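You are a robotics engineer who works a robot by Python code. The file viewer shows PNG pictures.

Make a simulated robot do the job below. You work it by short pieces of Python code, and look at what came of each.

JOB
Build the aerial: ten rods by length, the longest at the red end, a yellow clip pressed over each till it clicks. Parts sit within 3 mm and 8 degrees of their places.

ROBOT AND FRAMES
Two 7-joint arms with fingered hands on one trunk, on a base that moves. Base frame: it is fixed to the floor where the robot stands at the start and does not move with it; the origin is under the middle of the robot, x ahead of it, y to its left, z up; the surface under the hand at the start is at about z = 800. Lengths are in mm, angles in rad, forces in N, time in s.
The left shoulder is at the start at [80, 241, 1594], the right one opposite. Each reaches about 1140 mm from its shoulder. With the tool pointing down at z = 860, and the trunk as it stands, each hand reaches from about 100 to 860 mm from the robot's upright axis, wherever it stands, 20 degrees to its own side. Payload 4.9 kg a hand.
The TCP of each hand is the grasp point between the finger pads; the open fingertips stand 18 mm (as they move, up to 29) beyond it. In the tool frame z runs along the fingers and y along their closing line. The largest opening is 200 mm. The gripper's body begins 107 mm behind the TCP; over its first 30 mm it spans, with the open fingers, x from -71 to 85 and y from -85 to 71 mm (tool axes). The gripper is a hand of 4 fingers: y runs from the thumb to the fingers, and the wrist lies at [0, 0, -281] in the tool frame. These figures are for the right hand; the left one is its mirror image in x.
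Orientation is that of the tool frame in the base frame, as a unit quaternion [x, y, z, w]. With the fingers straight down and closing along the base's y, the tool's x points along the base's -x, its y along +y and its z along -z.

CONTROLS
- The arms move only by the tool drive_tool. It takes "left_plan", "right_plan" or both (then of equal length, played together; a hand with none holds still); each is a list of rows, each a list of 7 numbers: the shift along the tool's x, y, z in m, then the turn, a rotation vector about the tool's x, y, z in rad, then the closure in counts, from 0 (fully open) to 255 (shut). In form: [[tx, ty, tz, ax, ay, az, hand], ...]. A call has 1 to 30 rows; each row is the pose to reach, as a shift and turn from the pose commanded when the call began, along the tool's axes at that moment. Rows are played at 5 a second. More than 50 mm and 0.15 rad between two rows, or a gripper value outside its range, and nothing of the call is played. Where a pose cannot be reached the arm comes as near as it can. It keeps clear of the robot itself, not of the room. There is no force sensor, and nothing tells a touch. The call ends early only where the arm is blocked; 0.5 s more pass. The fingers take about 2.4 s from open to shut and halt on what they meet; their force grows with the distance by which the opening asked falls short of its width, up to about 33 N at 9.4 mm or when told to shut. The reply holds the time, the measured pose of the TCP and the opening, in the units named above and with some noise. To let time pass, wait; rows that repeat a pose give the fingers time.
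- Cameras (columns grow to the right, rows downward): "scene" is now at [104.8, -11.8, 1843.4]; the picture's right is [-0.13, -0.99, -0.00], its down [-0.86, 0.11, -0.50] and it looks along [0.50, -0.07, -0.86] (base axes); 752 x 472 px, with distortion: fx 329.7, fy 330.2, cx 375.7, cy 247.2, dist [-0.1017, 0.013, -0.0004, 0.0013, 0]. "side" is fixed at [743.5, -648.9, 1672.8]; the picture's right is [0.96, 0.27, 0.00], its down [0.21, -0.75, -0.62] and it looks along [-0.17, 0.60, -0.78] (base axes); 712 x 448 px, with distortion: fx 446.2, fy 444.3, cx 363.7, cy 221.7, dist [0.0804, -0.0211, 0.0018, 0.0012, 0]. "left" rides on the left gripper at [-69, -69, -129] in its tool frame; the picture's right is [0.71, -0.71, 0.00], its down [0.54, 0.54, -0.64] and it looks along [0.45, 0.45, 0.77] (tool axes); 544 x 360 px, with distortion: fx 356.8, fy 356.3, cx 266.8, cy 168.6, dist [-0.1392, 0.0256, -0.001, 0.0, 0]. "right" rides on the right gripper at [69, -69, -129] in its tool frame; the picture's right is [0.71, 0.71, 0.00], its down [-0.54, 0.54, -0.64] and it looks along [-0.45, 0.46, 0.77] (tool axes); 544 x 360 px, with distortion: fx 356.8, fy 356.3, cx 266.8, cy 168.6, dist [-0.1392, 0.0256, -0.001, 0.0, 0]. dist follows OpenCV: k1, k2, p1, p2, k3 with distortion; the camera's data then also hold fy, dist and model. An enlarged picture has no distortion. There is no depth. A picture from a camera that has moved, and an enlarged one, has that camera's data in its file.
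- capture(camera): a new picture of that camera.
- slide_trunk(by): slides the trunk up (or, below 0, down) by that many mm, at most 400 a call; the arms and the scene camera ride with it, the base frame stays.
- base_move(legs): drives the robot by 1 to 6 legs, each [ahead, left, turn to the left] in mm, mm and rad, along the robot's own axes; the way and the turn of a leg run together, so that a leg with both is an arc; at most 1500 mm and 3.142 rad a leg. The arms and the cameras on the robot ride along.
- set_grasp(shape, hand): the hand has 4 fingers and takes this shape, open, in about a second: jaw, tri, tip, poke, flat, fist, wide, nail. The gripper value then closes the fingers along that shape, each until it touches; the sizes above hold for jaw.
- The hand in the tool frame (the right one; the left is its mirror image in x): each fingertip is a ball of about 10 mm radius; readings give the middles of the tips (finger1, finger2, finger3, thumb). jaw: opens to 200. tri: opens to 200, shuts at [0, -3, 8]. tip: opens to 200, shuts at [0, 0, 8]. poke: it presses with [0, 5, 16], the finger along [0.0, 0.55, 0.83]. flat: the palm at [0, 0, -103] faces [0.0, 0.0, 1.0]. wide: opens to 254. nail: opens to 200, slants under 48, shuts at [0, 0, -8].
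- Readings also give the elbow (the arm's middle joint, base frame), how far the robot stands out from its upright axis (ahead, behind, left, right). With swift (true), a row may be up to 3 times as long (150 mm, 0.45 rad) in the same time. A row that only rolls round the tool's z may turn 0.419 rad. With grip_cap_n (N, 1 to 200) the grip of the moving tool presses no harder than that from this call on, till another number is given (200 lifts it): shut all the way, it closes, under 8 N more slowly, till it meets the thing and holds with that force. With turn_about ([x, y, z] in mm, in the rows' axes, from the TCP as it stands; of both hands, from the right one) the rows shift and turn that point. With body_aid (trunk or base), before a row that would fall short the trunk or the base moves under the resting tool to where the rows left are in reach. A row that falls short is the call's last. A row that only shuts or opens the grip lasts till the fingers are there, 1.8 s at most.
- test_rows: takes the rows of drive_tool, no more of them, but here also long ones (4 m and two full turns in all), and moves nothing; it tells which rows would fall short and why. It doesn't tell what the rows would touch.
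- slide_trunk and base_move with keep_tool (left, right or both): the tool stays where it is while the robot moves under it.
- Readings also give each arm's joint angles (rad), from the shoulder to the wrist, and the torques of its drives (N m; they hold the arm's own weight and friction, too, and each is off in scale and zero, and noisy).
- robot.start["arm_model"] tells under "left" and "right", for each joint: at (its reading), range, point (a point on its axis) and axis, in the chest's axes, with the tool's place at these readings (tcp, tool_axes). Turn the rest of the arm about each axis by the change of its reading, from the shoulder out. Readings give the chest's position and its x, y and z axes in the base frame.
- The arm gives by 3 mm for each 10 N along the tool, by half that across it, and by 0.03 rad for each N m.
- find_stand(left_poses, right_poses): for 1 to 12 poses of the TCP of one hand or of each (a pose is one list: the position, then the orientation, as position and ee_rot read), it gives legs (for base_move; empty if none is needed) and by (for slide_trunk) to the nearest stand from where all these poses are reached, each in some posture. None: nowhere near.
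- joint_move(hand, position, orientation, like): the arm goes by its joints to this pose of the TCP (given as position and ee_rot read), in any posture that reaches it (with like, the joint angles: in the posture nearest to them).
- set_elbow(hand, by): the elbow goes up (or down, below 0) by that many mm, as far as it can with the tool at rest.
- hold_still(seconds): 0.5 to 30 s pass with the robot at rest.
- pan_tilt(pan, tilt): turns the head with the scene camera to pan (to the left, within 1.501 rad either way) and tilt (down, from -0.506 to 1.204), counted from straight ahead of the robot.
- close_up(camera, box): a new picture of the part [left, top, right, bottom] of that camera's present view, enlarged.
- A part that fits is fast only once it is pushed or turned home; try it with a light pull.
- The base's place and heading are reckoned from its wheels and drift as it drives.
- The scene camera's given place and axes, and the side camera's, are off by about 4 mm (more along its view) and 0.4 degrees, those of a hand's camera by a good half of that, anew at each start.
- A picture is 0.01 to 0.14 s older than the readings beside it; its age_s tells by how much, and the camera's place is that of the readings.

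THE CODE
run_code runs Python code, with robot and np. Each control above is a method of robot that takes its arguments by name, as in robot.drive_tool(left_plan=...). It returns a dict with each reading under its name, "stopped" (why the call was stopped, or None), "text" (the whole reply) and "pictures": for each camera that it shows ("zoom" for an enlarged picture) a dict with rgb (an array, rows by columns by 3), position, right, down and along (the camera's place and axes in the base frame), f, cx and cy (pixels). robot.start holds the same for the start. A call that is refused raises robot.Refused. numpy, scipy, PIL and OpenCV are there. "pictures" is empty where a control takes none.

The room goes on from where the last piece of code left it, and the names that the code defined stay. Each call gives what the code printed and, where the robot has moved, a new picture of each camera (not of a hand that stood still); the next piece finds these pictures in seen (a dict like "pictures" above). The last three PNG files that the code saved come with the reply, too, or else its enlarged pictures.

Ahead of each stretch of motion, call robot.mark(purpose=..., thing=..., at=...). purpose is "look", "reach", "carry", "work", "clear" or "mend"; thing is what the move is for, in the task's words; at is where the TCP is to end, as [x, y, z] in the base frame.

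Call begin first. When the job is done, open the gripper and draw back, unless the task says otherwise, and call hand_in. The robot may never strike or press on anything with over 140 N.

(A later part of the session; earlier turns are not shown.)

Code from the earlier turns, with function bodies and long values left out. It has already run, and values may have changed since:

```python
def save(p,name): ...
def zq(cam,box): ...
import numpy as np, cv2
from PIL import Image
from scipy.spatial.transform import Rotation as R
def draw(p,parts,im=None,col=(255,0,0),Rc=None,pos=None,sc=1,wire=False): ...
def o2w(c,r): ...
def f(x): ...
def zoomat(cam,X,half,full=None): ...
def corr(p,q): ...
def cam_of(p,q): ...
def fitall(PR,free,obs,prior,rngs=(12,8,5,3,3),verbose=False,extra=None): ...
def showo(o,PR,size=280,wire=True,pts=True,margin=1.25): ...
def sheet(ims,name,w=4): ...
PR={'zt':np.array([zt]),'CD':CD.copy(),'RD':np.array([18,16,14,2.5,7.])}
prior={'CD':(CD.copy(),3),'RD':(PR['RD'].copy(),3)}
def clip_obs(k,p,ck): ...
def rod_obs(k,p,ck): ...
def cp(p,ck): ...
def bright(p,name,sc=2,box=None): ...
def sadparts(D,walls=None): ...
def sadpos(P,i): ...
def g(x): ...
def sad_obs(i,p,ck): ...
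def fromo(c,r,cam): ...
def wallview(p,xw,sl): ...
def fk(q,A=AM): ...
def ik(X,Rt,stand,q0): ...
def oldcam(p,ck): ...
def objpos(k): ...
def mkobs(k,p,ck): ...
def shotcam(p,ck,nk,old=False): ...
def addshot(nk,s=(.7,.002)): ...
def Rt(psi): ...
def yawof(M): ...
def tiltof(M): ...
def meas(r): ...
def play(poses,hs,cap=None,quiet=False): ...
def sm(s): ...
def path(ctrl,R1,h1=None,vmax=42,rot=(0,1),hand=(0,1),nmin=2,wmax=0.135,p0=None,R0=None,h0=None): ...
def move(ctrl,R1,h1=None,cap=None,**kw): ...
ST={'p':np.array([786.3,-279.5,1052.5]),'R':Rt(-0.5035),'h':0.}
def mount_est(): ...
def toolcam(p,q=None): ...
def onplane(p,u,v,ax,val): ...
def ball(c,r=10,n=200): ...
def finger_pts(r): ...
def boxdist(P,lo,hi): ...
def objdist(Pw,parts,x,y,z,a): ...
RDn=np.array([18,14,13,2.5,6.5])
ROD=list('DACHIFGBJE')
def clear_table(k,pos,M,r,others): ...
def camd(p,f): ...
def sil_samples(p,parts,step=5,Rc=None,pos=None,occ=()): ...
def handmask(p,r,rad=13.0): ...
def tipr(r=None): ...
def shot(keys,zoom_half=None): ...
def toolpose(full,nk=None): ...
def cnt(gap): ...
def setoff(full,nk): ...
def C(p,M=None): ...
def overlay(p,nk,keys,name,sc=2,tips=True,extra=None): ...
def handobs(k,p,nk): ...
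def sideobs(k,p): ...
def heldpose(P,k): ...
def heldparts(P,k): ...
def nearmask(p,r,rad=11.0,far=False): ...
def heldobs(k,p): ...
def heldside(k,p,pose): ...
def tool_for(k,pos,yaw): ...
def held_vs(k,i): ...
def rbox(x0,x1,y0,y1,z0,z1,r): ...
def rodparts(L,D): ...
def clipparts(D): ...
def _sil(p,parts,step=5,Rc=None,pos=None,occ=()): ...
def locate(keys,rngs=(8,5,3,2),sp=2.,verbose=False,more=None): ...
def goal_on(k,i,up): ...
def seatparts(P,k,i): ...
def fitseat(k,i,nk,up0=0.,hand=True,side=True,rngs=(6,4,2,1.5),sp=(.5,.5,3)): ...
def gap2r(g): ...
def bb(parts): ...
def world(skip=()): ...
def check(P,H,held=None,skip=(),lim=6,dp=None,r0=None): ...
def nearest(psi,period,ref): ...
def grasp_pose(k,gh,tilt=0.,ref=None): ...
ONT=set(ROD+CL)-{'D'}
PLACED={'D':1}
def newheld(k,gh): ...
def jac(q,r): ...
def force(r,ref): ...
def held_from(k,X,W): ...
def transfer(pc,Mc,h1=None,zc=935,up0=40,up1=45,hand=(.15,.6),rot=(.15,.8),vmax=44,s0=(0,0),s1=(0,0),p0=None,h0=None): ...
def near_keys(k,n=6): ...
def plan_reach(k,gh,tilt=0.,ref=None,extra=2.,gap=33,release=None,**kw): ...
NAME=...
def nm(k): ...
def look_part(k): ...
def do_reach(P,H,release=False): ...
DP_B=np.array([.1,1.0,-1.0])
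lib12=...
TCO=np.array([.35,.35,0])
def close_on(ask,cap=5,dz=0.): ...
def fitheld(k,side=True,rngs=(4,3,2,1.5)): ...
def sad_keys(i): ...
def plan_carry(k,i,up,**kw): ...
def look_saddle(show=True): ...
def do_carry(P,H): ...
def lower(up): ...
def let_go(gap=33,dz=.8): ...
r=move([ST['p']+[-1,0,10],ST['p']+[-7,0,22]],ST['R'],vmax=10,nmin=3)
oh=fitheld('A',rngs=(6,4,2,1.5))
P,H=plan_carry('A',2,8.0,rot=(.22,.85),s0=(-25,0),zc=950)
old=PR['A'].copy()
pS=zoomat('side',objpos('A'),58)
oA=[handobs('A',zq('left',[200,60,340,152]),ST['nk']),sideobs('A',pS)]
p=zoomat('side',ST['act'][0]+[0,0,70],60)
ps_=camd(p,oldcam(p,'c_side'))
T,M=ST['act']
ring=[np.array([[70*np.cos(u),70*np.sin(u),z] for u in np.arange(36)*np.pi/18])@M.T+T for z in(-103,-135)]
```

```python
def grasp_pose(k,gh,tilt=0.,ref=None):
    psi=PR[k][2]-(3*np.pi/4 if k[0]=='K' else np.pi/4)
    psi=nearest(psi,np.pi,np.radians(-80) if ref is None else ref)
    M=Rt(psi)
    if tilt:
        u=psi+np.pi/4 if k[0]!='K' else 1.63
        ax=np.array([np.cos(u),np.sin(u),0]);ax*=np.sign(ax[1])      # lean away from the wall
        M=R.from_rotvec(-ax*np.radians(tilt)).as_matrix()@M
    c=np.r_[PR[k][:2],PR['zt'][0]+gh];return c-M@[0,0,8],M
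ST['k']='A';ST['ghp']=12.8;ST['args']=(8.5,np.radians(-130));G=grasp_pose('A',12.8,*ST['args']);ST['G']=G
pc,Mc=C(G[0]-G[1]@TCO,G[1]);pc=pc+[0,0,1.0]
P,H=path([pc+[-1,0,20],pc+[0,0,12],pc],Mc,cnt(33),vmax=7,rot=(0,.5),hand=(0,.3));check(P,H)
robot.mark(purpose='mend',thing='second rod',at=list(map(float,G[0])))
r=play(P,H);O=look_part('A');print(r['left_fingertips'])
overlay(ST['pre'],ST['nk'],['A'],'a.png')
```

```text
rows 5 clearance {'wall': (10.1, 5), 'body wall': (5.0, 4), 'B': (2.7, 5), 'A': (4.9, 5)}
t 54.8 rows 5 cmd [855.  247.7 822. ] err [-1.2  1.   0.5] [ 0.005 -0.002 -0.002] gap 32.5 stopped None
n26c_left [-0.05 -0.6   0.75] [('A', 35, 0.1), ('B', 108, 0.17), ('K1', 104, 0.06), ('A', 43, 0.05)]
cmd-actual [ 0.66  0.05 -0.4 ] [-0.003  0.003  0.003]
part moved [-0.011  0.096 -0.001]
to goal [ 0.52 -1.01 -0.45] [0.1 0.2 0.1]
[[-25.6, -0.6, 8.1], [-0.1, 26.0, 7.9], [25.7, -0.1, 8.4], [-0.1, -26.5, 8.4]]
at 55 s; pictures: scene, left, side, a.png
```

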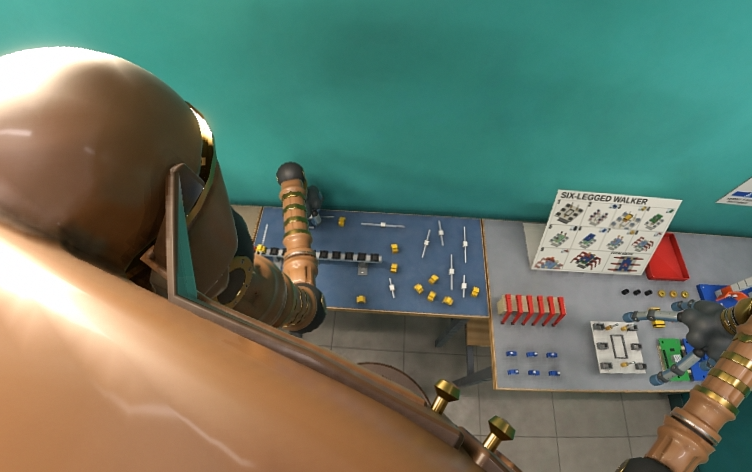

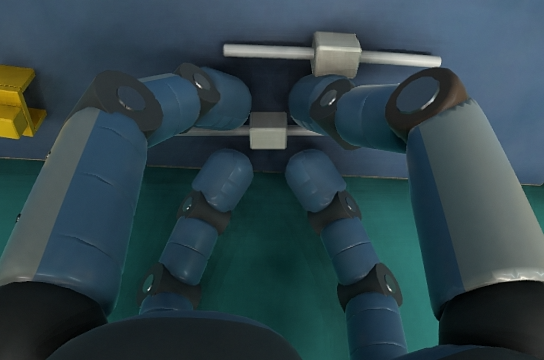

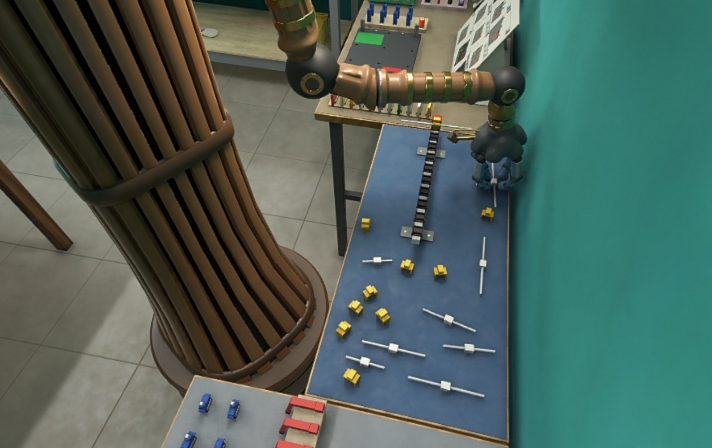

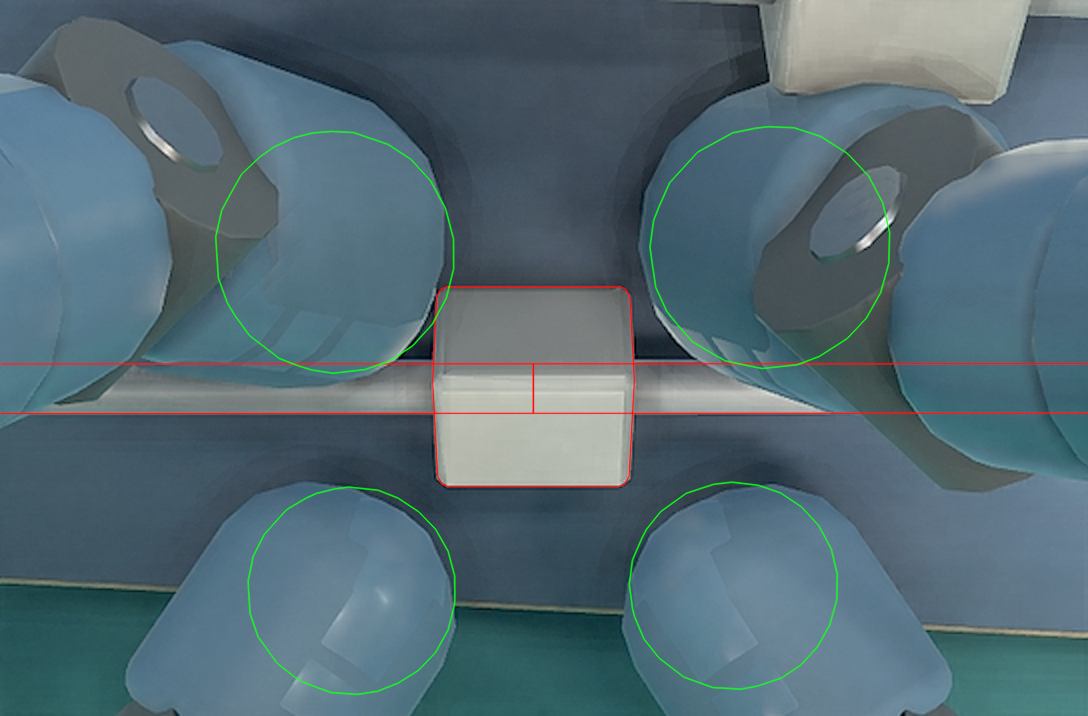

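```python
A0=PR['A'].copy();res=[]
def room(T,M,r):
    Pw=finger_pts(r)@M.T+T
    dB=objdist(Pw,rodparts(PR['B'][3],RDn),PR['B'][0],PR['B'][1],PR['zt'][0],PR['B'][2])-10
    ring=np.array([[69*np.cos(u),69*np.sin(u),-103] for u in np.arange(48)*np.pi/24])@M.T+T
    return dB,(928-0.06*ring[:,1]-ring[:,0]).min()
for dx in (-6,-8,-10):
  for dy in (-12,-6,0,6):
    for da in (0,-8,-14):
      for tl in (4.,):
        PR['A']=A0+[dx,dy,np.radians(da),0];T,M=grasp_pose('A',10.1+15.3*np.sin(np.radians(tl)),tl,np.radians(-130))
        res.append((dx,dy,da,tl)+tuple(np.round(room(T,M,21.7),1).tolist()))
PR['A']=A0.copy();print(room(*ST['act'],25.8));print(res)
```

```text
(np.float64(2.81833296451795), np.float64(6.169379430775393))
[(-6, -12, 0, 4.0, 3.1, 2.7), (-6, -12, -8, 4.0, 3.6, 2.8), (-6, -12, -14, 4.0, 3.9, 2.6), (-6, -6, 0, 4.0, 0.9, 2.4), (-6, -6, -8, 4.0, 3.0, 2.4), (-6, -6, -14, 4.0, 1.9, 2.2), (-6, 0, 0, 4.0, 1.0, 2.0), (-6, 0, -8, 4.0, 3.3, 2.1), (-6, 0, -14, 4.0, 1.9, 1.9), (-6, 6, 0, 4.0, 1.5, 1.6), (-6, 6, -8, 4.0, 3.6, 1.7), (-6, 6, -14, 4.0, 2.3, 1.5), (-8, -12, 0, 4.0, 2.0, 4.7), (-8, -12, -8, 4.0, 2.1, 4.8), (-8, -12, -14, 4.0, 2.4, 4.6), (-8, -6, 0, 4.0, -0.7, 4.4), (-8, -6, -8, 4.0, 1.2, 4.4), (-8, -6, -14, 4.0, 0.5, 4.2), (-8, 0, 0, 4.0, -0.7, 4.0), (-8, 0, -8, 4.0, 1.7, 4.1), (-8, 0, -14, 4.0, 0.6, 3.9), (-8, 6, 0, 4.0, -0.3, 3.6), (-8, 6, -8, 4.0, 2.2, 3.7), (-8, 6, -14, 4.0, 1.0, 3.5), (-10, -12, 0, 4.0, 1.1, 6.7), (-10, -12, -8, 4.0, 0.7, 6.8), (-10, -12, -14, 4.0, 0.9, 6.6), (-10, -6, 0, 4.0, -2.2, 6.4), (-10, -6, -8, 4.0, -0.5, 6.4), (-10, -6, -14, 4.0, -0.9, 6.2), (-10, 0, 0, 4.0, -2.4, 6.0), (-10, 0, -8, 4.0, -0.1, 6.1), (-10, 0, -14, 4.0, -0.7, 5.9), (-10, 6, 0, 4.0, -1.9, 5.6), (-10, 6, -8, 4.0, 0.4, 5.7), (-10, 6, -14, 4.0, -0.3, 5.5)]
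at 55 s; pictures: none, as the robot has not moved
```

```python
rows=[]
for fx,fy in ((0,0),(0,0),(.1,.3),(.35,.65),(.7,.9),(1,1)):
    tl=8.5-4.5*fx;PR['A']=A0+[-8*fx,-14*fy,np.radians(-5*fy),0]
    T,M=grasp_pose('A',10.1+15.3*np.sin(np.radians(tl)),tl,np.radians(-130));print(np.round(room(T,M,21.7),1),end=' ');rows.append(C(T-M@TCO,M))
r=play(rows,[cnt(24.5)]*6,cap=5);print(r['left_fingertips'])
ST['ghp']=11.1;ST['args']=(4.,np.radians(-130))
locate(['B','K1']);old=PR['A'].copy()
oA=[handobs('A',zq('left',[200,80,340,172]),ST['nk']),sideobs('A',zoomat('side',objpos('A'),58))]
fitall(PR,['A'],oA,{'A':(old,[2,2,.06,.01])},(10,6,4,2));print('moved',PR['A']-old)
G=grasp_pose('A',ST['ghp'],*ST['args']);ST['G']=G;print('to goal',(G[0]-ST['act'][0]).round(2),np.degrees(R.from_matrix(G[1]@ST['act'][1].T).as_rotvec()).round(1))
sheet([showo(o,PR,600,margin=m) for o,m in zip(oA,(.3,1.1))],'a.png',2)
```

```text
[5.1 5.2] [5.1 5.2] [4.7 5.4] [3.9 5.3] [3.4 5. ] [2.8 4.8] t 56.4 rows 6 cmd [847.7 232.8 820. ] err [0.4 0.3 1.1] [ 0.005  0.001 -0.002] gap 25.7 stopped None
[[-18.8, -0.3, 6.1], [0.5, 20.2, 6.0], [17.9, 0.6, 5.9], [0.5, -19.9, 6.7]]
n27c_left [0.99 1.7  1.08] [('B', 95, 0.15), ('K1', 60, 0.05)]
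cmd-actual [ 0.2   1.16 -0.16] [-0.003 -0.001  0.003]
moved [-0.377 -0.408  0.056  0.   ]
to goal [-0.34  0.7   0.21] [ 0.  -0.2  3.2]
at 56 s; pictures: scene, left, side, a.png
```

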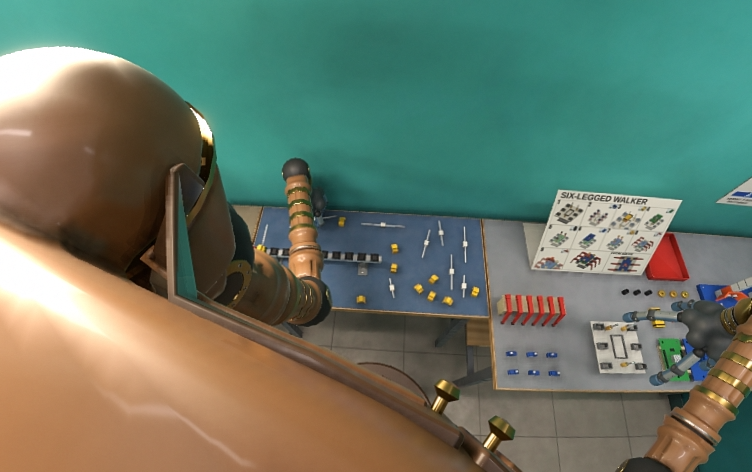

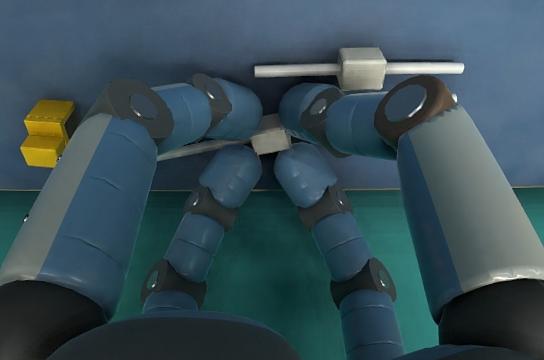

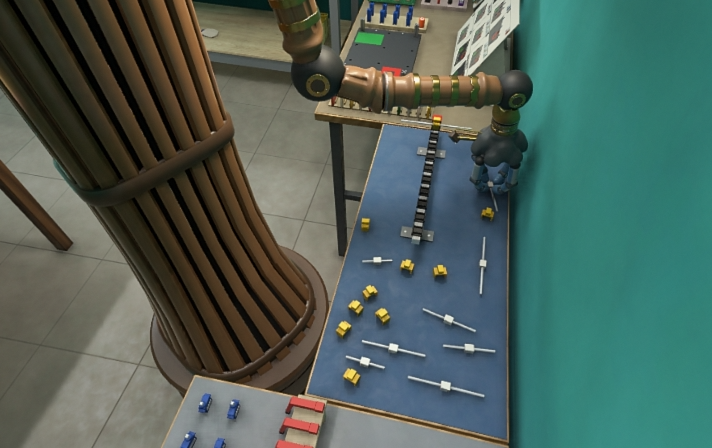

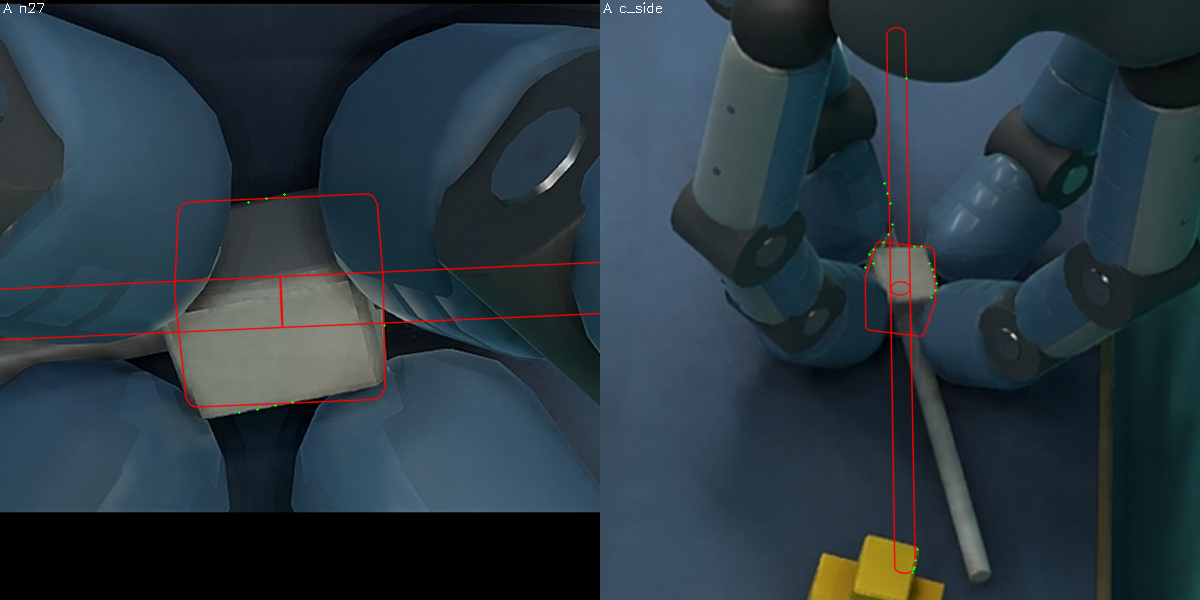

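```python
PR['A']=old+[0,0,np.radians(14),0];old2=PR['A'].copy()
fitall(PR,['A'],oA,{'A':(old2,[2,2,.1,.01])},(10,6,4,2));print(PR['A'],np.degrees(PR['A'][2]))
sheet([showo(o,PR,450,margin=m) for o,m in zip(oA,(.3,1.1))],'b.png',2)
G=grasp_pose('A',11.4,*ST['args']);ST['G']=G;print(room(*G,24.5))
pc,Mc=C(G[0]-G[1]@TCO,G[1])
P,H=path([pc],Mc,nmin=3);r=play([(ST['p']+[0,0,.4],ST['R'])]+P,[cnt(31)]*(1+len(P)))
O=look_part('A');print(r['left_fingertips'])
overlay(ST['pre'],ST['nk'],['A'],'a.png')
```

```text
[847.791 231.459   1.869 176.327] 107.07518354960008
(np.float64(-0.195228712258956), np.float64(4.913331315671371))
t 57.9 rows 4 cmd [847.  232.3 820.5] err [-1.2  1.4  0.2] [0.005 0.007 0.   ] gap 31.6 stopped None
n28c_left [-0.69  1.09  0.77] [('A', 32, 0.23), ('B', 33, 0.43), ('K1', 95, 0.08), ('A', 45, 0.16)]
cmd-actual [-0.02  0.62  0.22] [-0.005 -0.004  0.004]
part moved [-0.279  0.192  0.008]
to goal [-0.02 -0.21  0.12] [-0.1 -0.2  0.5]
[[-24.9, 0.3, 8.4], [-0.1, 25.4, 8.0], [25.1, 1.6, 8.4], [0.1, -24.1, 8.4]]
at 58 s; pictures: scene, left, side, b.png, a.png
```

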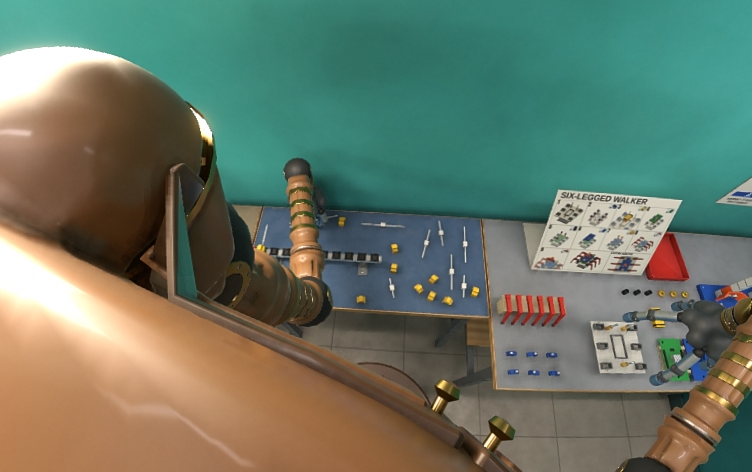

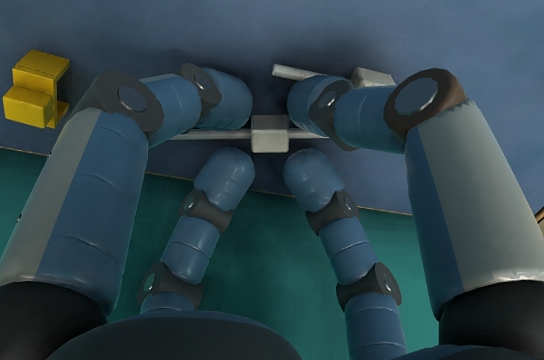

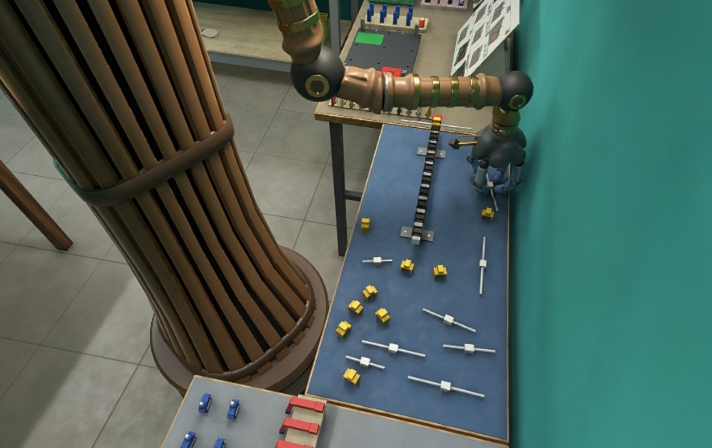

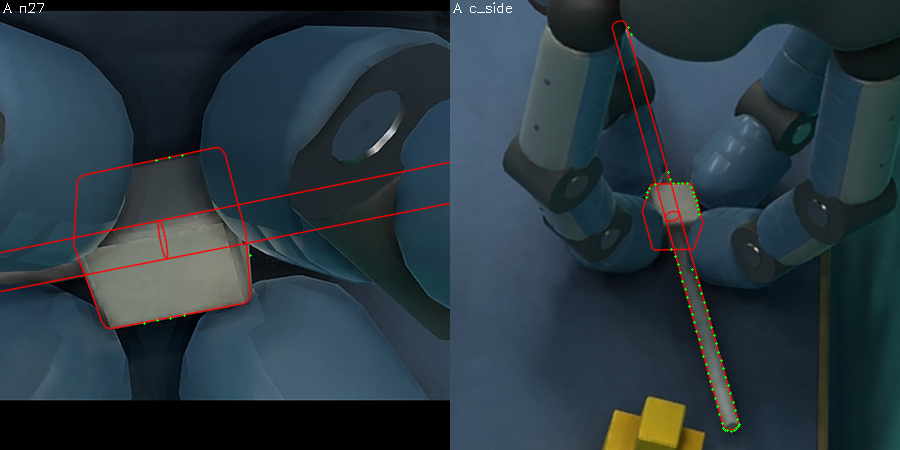

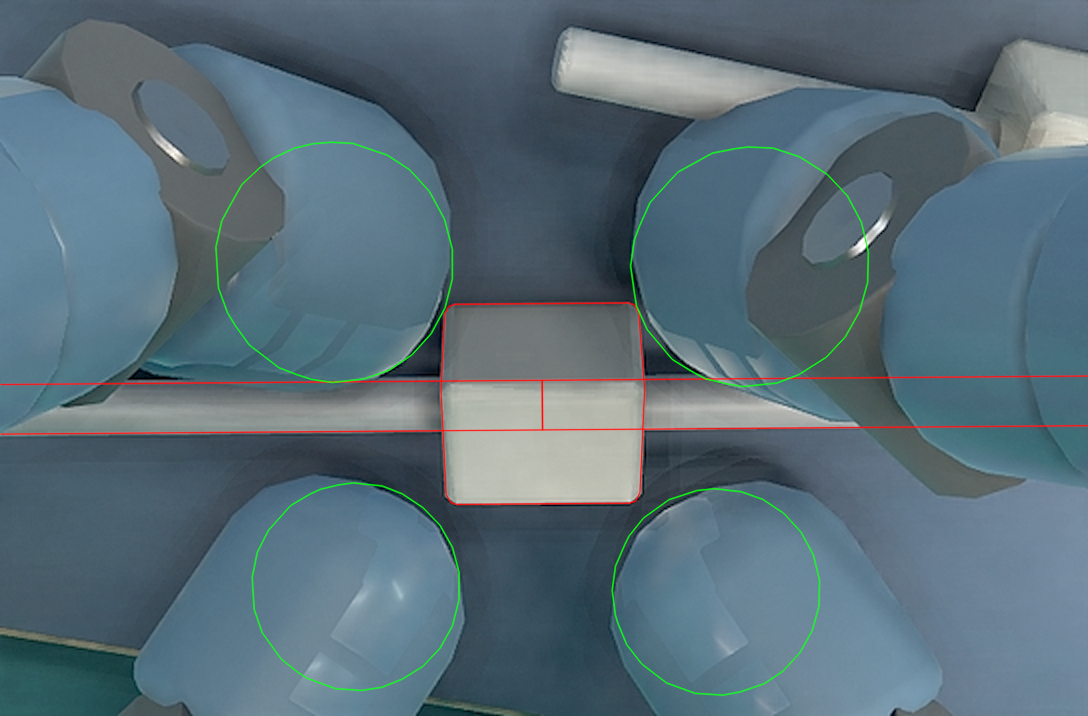

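```python
oh=close_on(18.5,dz=0.)
robot.mark(purpose='carry',thing='second rod',at=list(map(float,goal_on('A',2,0)[0])))
r=move([ST['p']+[0,0,12],ST['p']+[-4,0,24]],ST['R'],vmax=10,nmin=3);print(r['left_fingertips'])
locate(['K1']);oh=fitheld('A',rngs=(6,4,2,1.5))
Image.fromarray(np.hstack([ST['post']['rgb'],zq('left',[170,60,370,192])['rgb']])).save('b.png')
sheet([showo(o,PR,450,margin=m) for o,m in zip(oh,(.17,.5,1.1))],'a.png',3)
```

```text
t 59.4 rows 3 cmd [846.5 232.  820.6] err [ 0.2 -0.2  0.8] [ 0.002 -0.001 -0.003] gap 21.5 stopped None
[[-19.4, 0.0, 7.1], [0.5, 17.7, 6.5], [19.7, 0.0, 6.6], [0.2, -19.1, 6.4]] r 19.0
n29c_left [-0.05  0.65  1.05] [('B', 29, 0.22), ('K1', 96, 0.08)]
cmd-actual [-0.12  0.8  -0.31] [ 0.001 -0.001  0.003]
held [ 0.06 -0.02 -0.34] [-4.1  0.6 -0.7] pts [39, 38] med [0.1, 0.05] dT [0. 0. 0.]
t 60.7 rows 4 cmd [842.5 232.  844.6] err [0.  0.9 0.3] [ 0.003 -0.003 -0.003] gap 20.4 stopped None
[[-17.6, 0.3, 6.9], [0.8, 18.1, 8.1], [19.7, 0.0, 6.6], [0.5, -17.4, 7.3]]
n30c_left [-0.56  0.27  0.97] [('K1', 89, 0.08)]
cmd-actual [ 0.05  1.1  -0.01] [0.002 0.002 0.003]
held [ 0.06 -0.18 -0.37] [-4.2  0.8 -1.5] pts [36, 36, 76] med [0.08, 0.03, 0.14] dT [-0.1 -0.2 -0.2]
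at 61 s; pictures: scene, left, side, b.png, a.png
```

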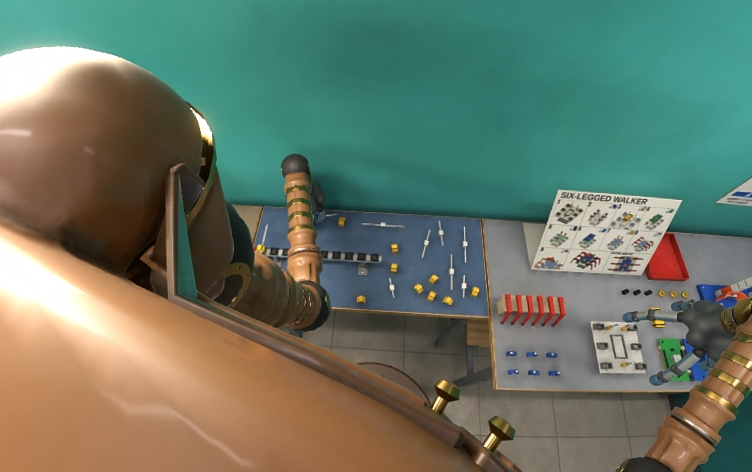

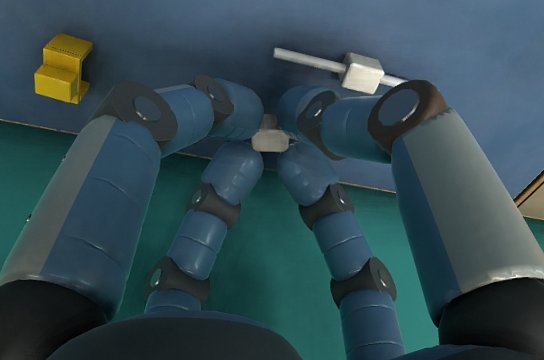

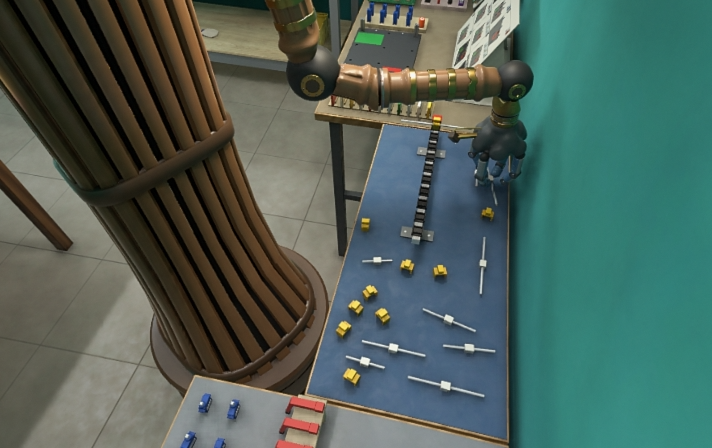

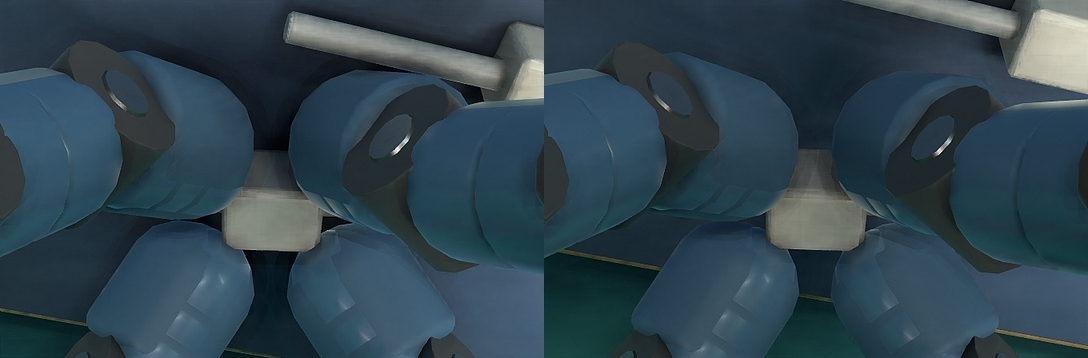

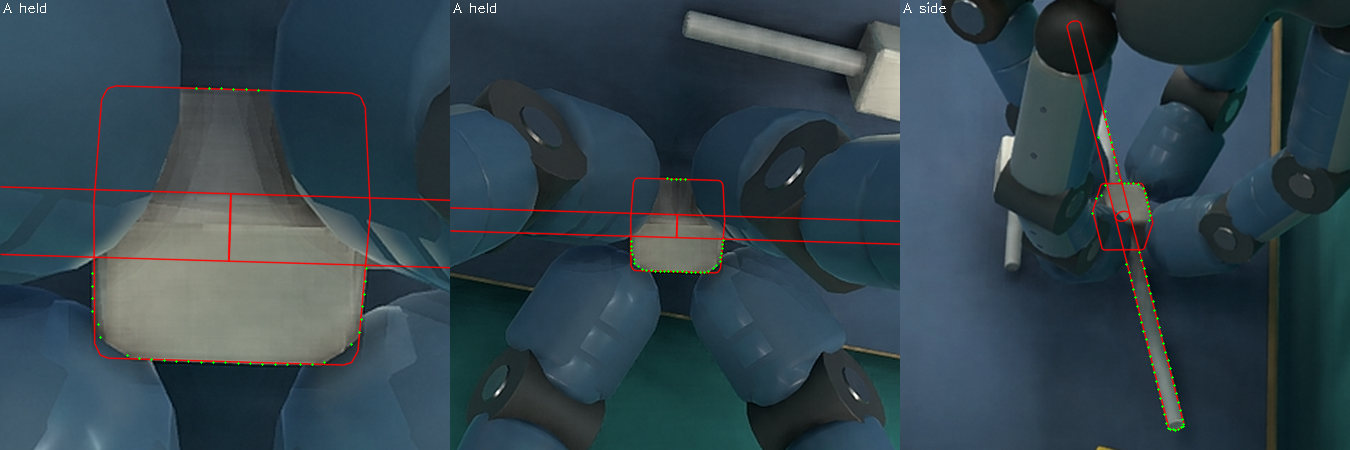

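```python
P,H=plan_carry('A',2,8.0,rot=(.2,.85),s0=(-30,0),zc=950)
res=do_carry(P,H)
```

```text
rows 20 clearance {'wall': (16.0, 1), 'body wall': (9.8, 1), 'K2': (4.4, 20), 'boom': (4.9, 20), 'held:boom': (4.6, 20)}
t 65.1 rows 20 cmd [675.3 320.5 893.9] err [-1.9  1.1  1.5] [ 0.002  0.005 -0.003] gap 20.5 stopped None
r 18.1
n31c_left [-0.98  0.17 -0.25] [('S2', 17, 0.03), ('S3', 94, 0.09)]
cmd-actual [ 1.09  0.72 -1.07] [-0.004 -0.003  0.004]
held [-0.27  0.04 -0.33] [-4.1  0.9 -1.2] pts [32, 34, 79] med [0.1, 0.06, 0.28] dT [-0.1  0.2  0.3]
part vs saddle: along 0.65 across 1.36 up 8.12 rot [0.4 0.1 0.1]
at 65 s; pictures: scene, left, side, a.png
```

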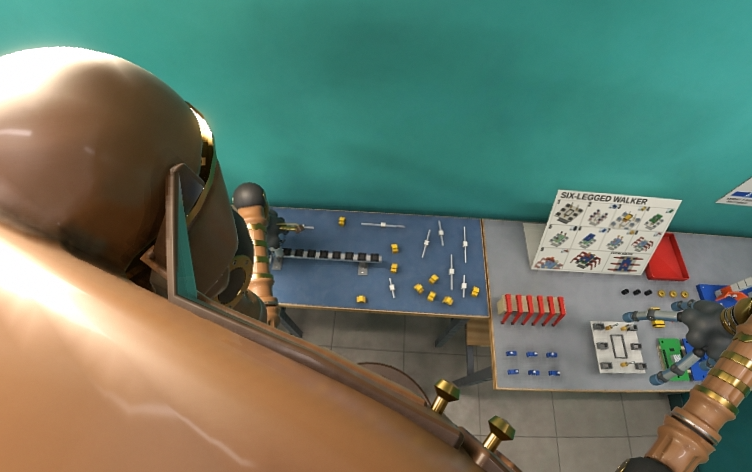

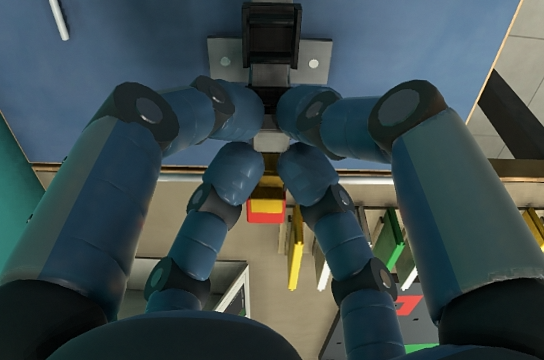

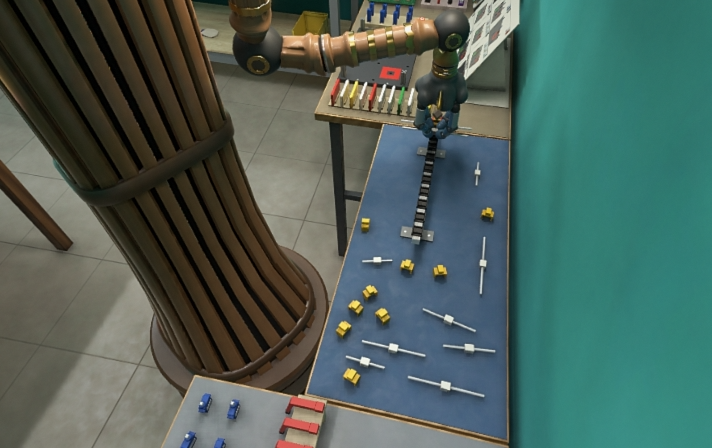

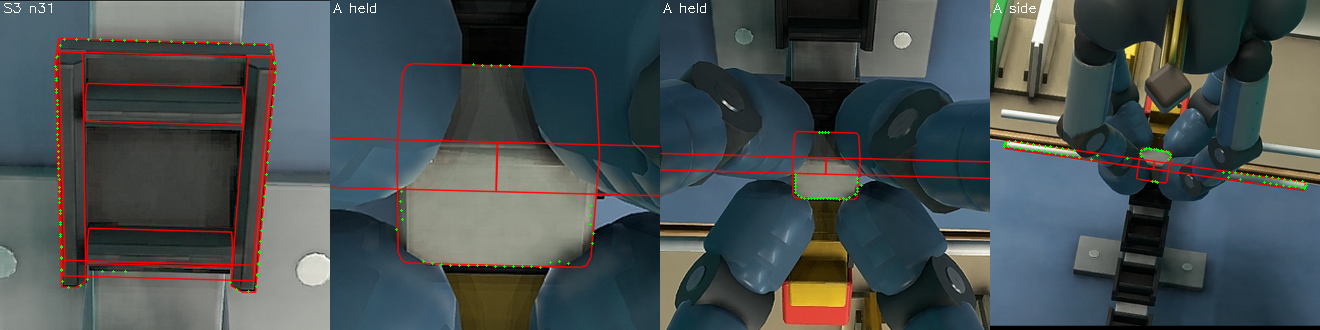

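```python
def place_rod():
    d,w=lower(2.0)
    if abs(d[0])<.8 and abs(d[1])<.9 and d[2]<3.9 and abs(w[2])<2.5:
        s=let_go();return s
    print('NOT RELEASED')
s=place_rod()
```

```text
t 65.8 rows 3 cmd [676.7 320.  887.8] err [-1.   1.   2.5] [ 0.004 -0.004 -0.002] gap 20.7 stopped None
n32c_left [-0.78 -0.11 -0.72] [('S2', 7, 0.06), ('S3', 84, 0.08)]
cmd-actual [ 0.58  1.02 -1.62] [-0.     0.005  0.001]
held [-0.23  0.12 -0.31] [-3.8  0.9 -1.2] pts [29, 32, 75] med [0.04, 0.11, 0.45] dT [-0.   0.4  0.5]
part vs saddle: along -0.28 across -0.66 up 2.58 rot [ 0.  -0.4  0.1]
t 67.4 rows 2 cmd [676.7 320.  888.6] err [-1.4  1.1  1.4] [ 0.004 -0.004 -0.002] gap 32.0 stopped None
n33c_left [-0.83 -0.07 -0.83] [('S2', 25, 0.06), ('S3', 88, 0.08)]
cmd-actual [ 0.98  0.91 -0.67] [-0.001  0.005  0.001]
seat A 2 [-0.28 -0.03 -0.11] [1.3 0.3 0. ] sd [0.44 0.23 0.49]
at 67 s; pictures: scene, left, side, a.png, b.png
```

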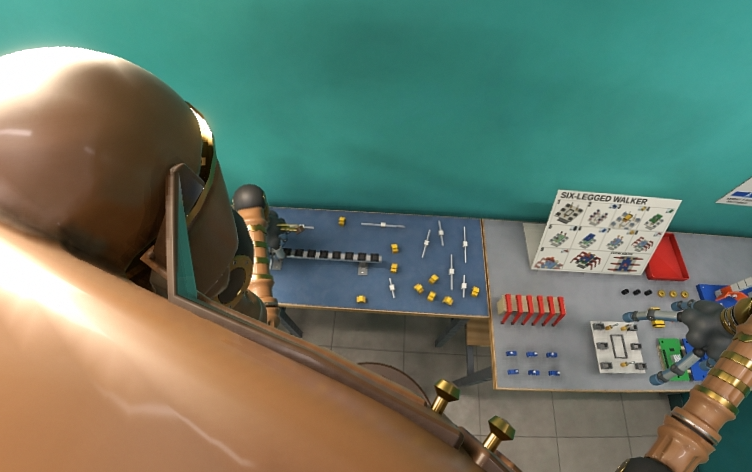

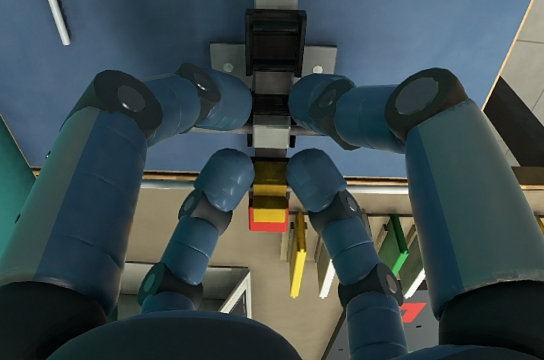

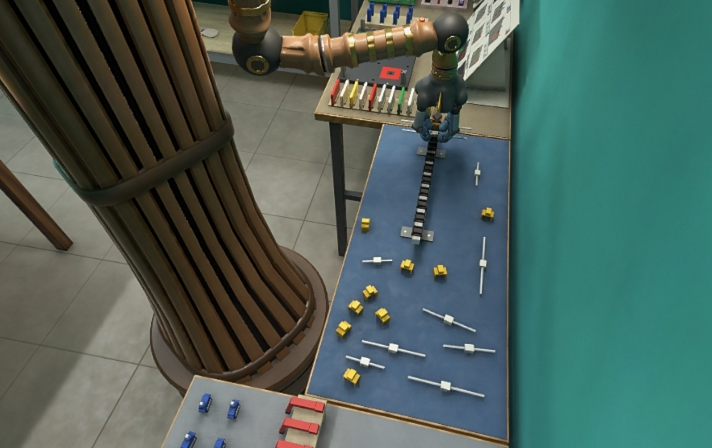

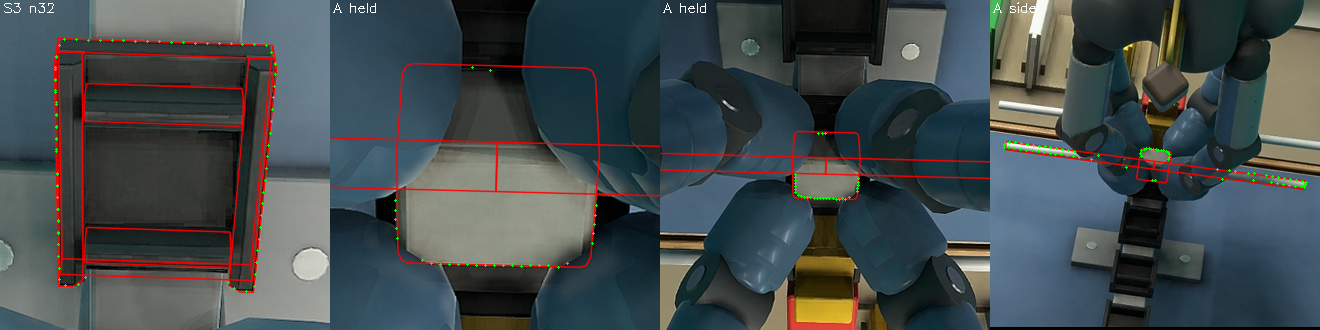

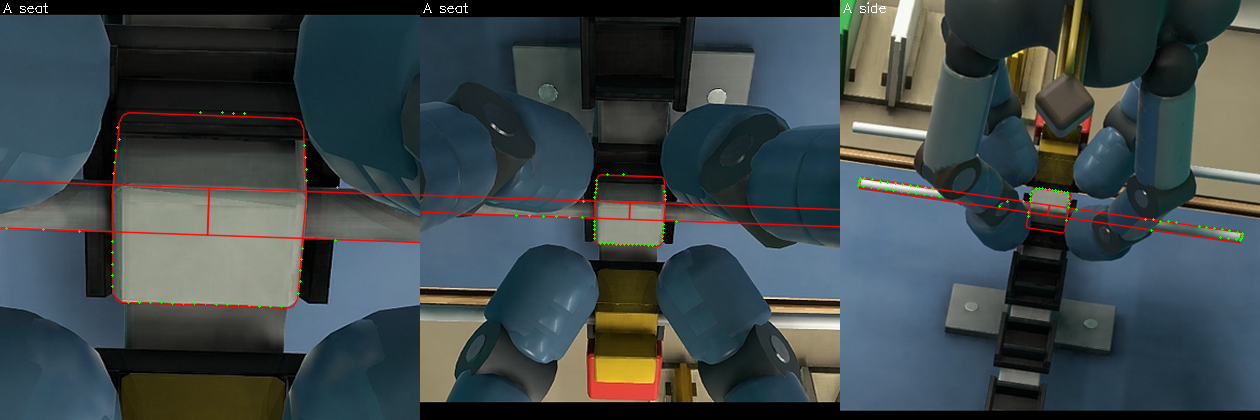

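```python
def refresh(keys):
    for k in keys:
        old=PR[k].copy();o=sideobs(k,zoomat('side',objpos(k),58))
        fitall(PR,[k],[o],{k:(old,[3,3,.1,.01][:len(old)])},(8,5,3,2));d=PR[k]-old
        ok=len(o['r'])>0.7*o['n0'] and np.median(np.abs(o['r']))<.2
        print(k,d[:2].round(2),round(np.degrees(d[2]),1),len(o['r']),o['n0'],round(float(np.median(np.abs(o['r']))),2),end=' | ')
        if not ok or (np.linalg.norm(d[:2])<.6 and abs(d[2])<.015): PR[k]=old
    print()
refresh(sorted(ONT))
P,H=plan_reach('K4',25.2,ref=np.radians(-130),extra=2.0,gap=32,zc=940)
O=do_reach(P,H);overlay(ST['pre'],ST['nk'],['K4'],'a.png')
```

```text
B [-0.18 -0.07] -1.7 104 108 0.06 | C [-0.02 -0.02] -0.0 132 135 0.08 | E [0.05 0.01] -0.0 103 113 0.06 | F [-0.01  0.05] -0.1 132 132 0.07 | G [0.01 0.1 ] 0.0 129 129 0.05 | Traceback (most recent call last):
  File "code66", line 10, in <module>
    refresh(sorted(ONT))
    ~~~~~~~^^^^^^^^^^^^^
  File "code66", line 5, in refresh
    fitall(PR,[k],[o],{k:(old,[3,3,.1,.01][:len(old)])},(8,5,3,2));d=PR[k]-old
    ~~~~~~^^^^^^^^^^^^^^^^^^^^^^^^^^^^^^^^^^^^^^^^^^^^^^^^^^^^^^^^
ValueError: operands could not be broadcast together with shapes (4,) (6,)
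at 67 s; pictures: 466_zoom.png, 467_zoom.png, 468_zoom.png
```

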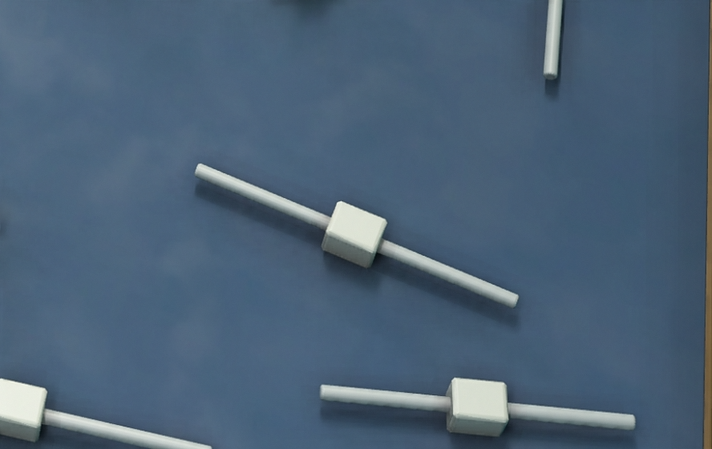

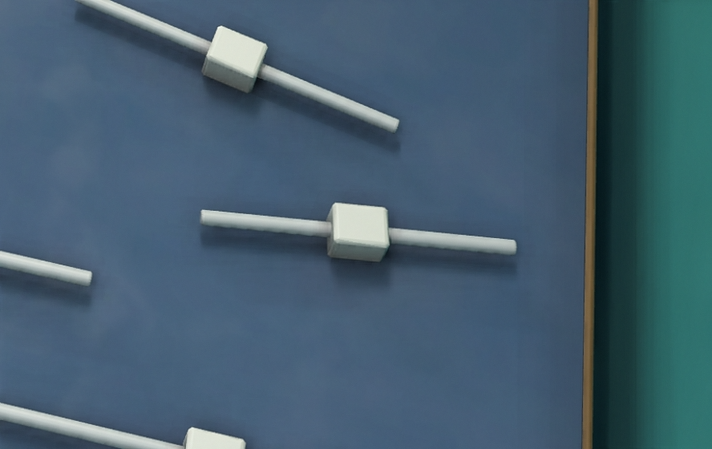

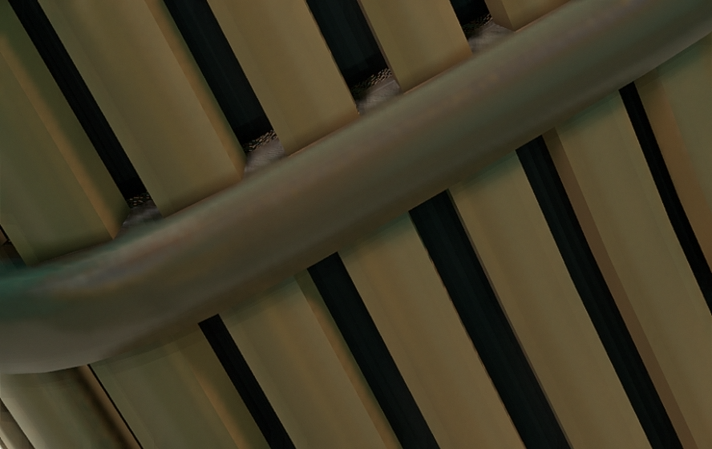

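```python
PR['Q']=np.array([814.3,-324.3,0.0318,143.6]);ONT.discard('H');ONT.add('Q');ROD=[('Q' if k=='H' else k) for k in ROD];NAME['Q']=NAME.pop('H')
old=PR['Q'].copy();oq=[sideobs('Q',zoomat('side',objpos('Q'),58))];fitall(PR,['Q'],oq,{'Q':(old,[3,3,.1,1])},(8,5,3,2));print(PR['Q'])
refresh(sorted(ONT))
P,H=plan_reach('K4',25.2,ref=np.radians(-130),extra=2.0,gap=32,zc=940)
O=do_reach(P,H);overlay(ST['pre'],ST['nk'],['K4'],'a.png')
```

```text
[ 814.8   -324.827    0.032  144.169]
B [-0.   -0.01] -0.0 104 108 0.05 | C [-0.02 -0.01] -0.0 133 135 0.08 | E [0.06 0.01] -0.0 103 113 0.06 | F [-0.01  0.06] -0.1 132 132 0.08 | G [0.01 0.1 ] 0.0 129 129 0.05 | I [-0.07  0.05] 0.0 134 135 0.06 | J [-0.05  0.04] 0.0 122 125 0.05 | K1 [ 0.02 -0.08] -0.0 110 110 0.06 | K10 [0.03 0.13] -0.2 93 93 0.08 | K3 [ 0.07 -0.01] 0.1 90 90 0.06 | K4 [-0.1   0.02] 0.1 81 87 0.07 | K5 [-0.05 -0.07] 0.3 97 98 0.08 | K6 [-0.02 -0.07] 0.1 85 85 0.1 | K7 [0.07 0.  ] -0.1 86 86 0.1 | K8 [-0.01 -0.05] -0.3 88 88 0.11 | K9 [ 0.06 -0.  ] 0.1 83 83 0.12 | Q [ 0.02 -0.  ] 0.0 136 137 0.08 | 
rows 25 clearance {'boom': (1.4, 1), 'K2': (3.3, 1), 'A': (4.6, 1), 'K4': (4.2, 25)}
t 73.5 rows 25 cmd [690.8 -81.9 836.2] err [-1.8  1.2  0.7] [ 0.003 -0.003  0.006] gap 32.6 stopped None
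n34c_left [ 1.26 -0.27 -0.31] [('K4', 39, 0.05), ('K3', 60, 0.08), ('K6', 82, 0.1), ('K7', 92, 0.07), ('F', 0, -1), ('K4', 51, 0.06)]
cmd-actual [ 0.83 -0.38 -0.75] [-0.     0.002 -0.004]
part moved [-0.068  0.015 -0.002]
to goal [-0.39 -0.77 -2.45] [-0.   0.1 -0.3]
at 74 s; pictures: scene, left, side, a.png
```

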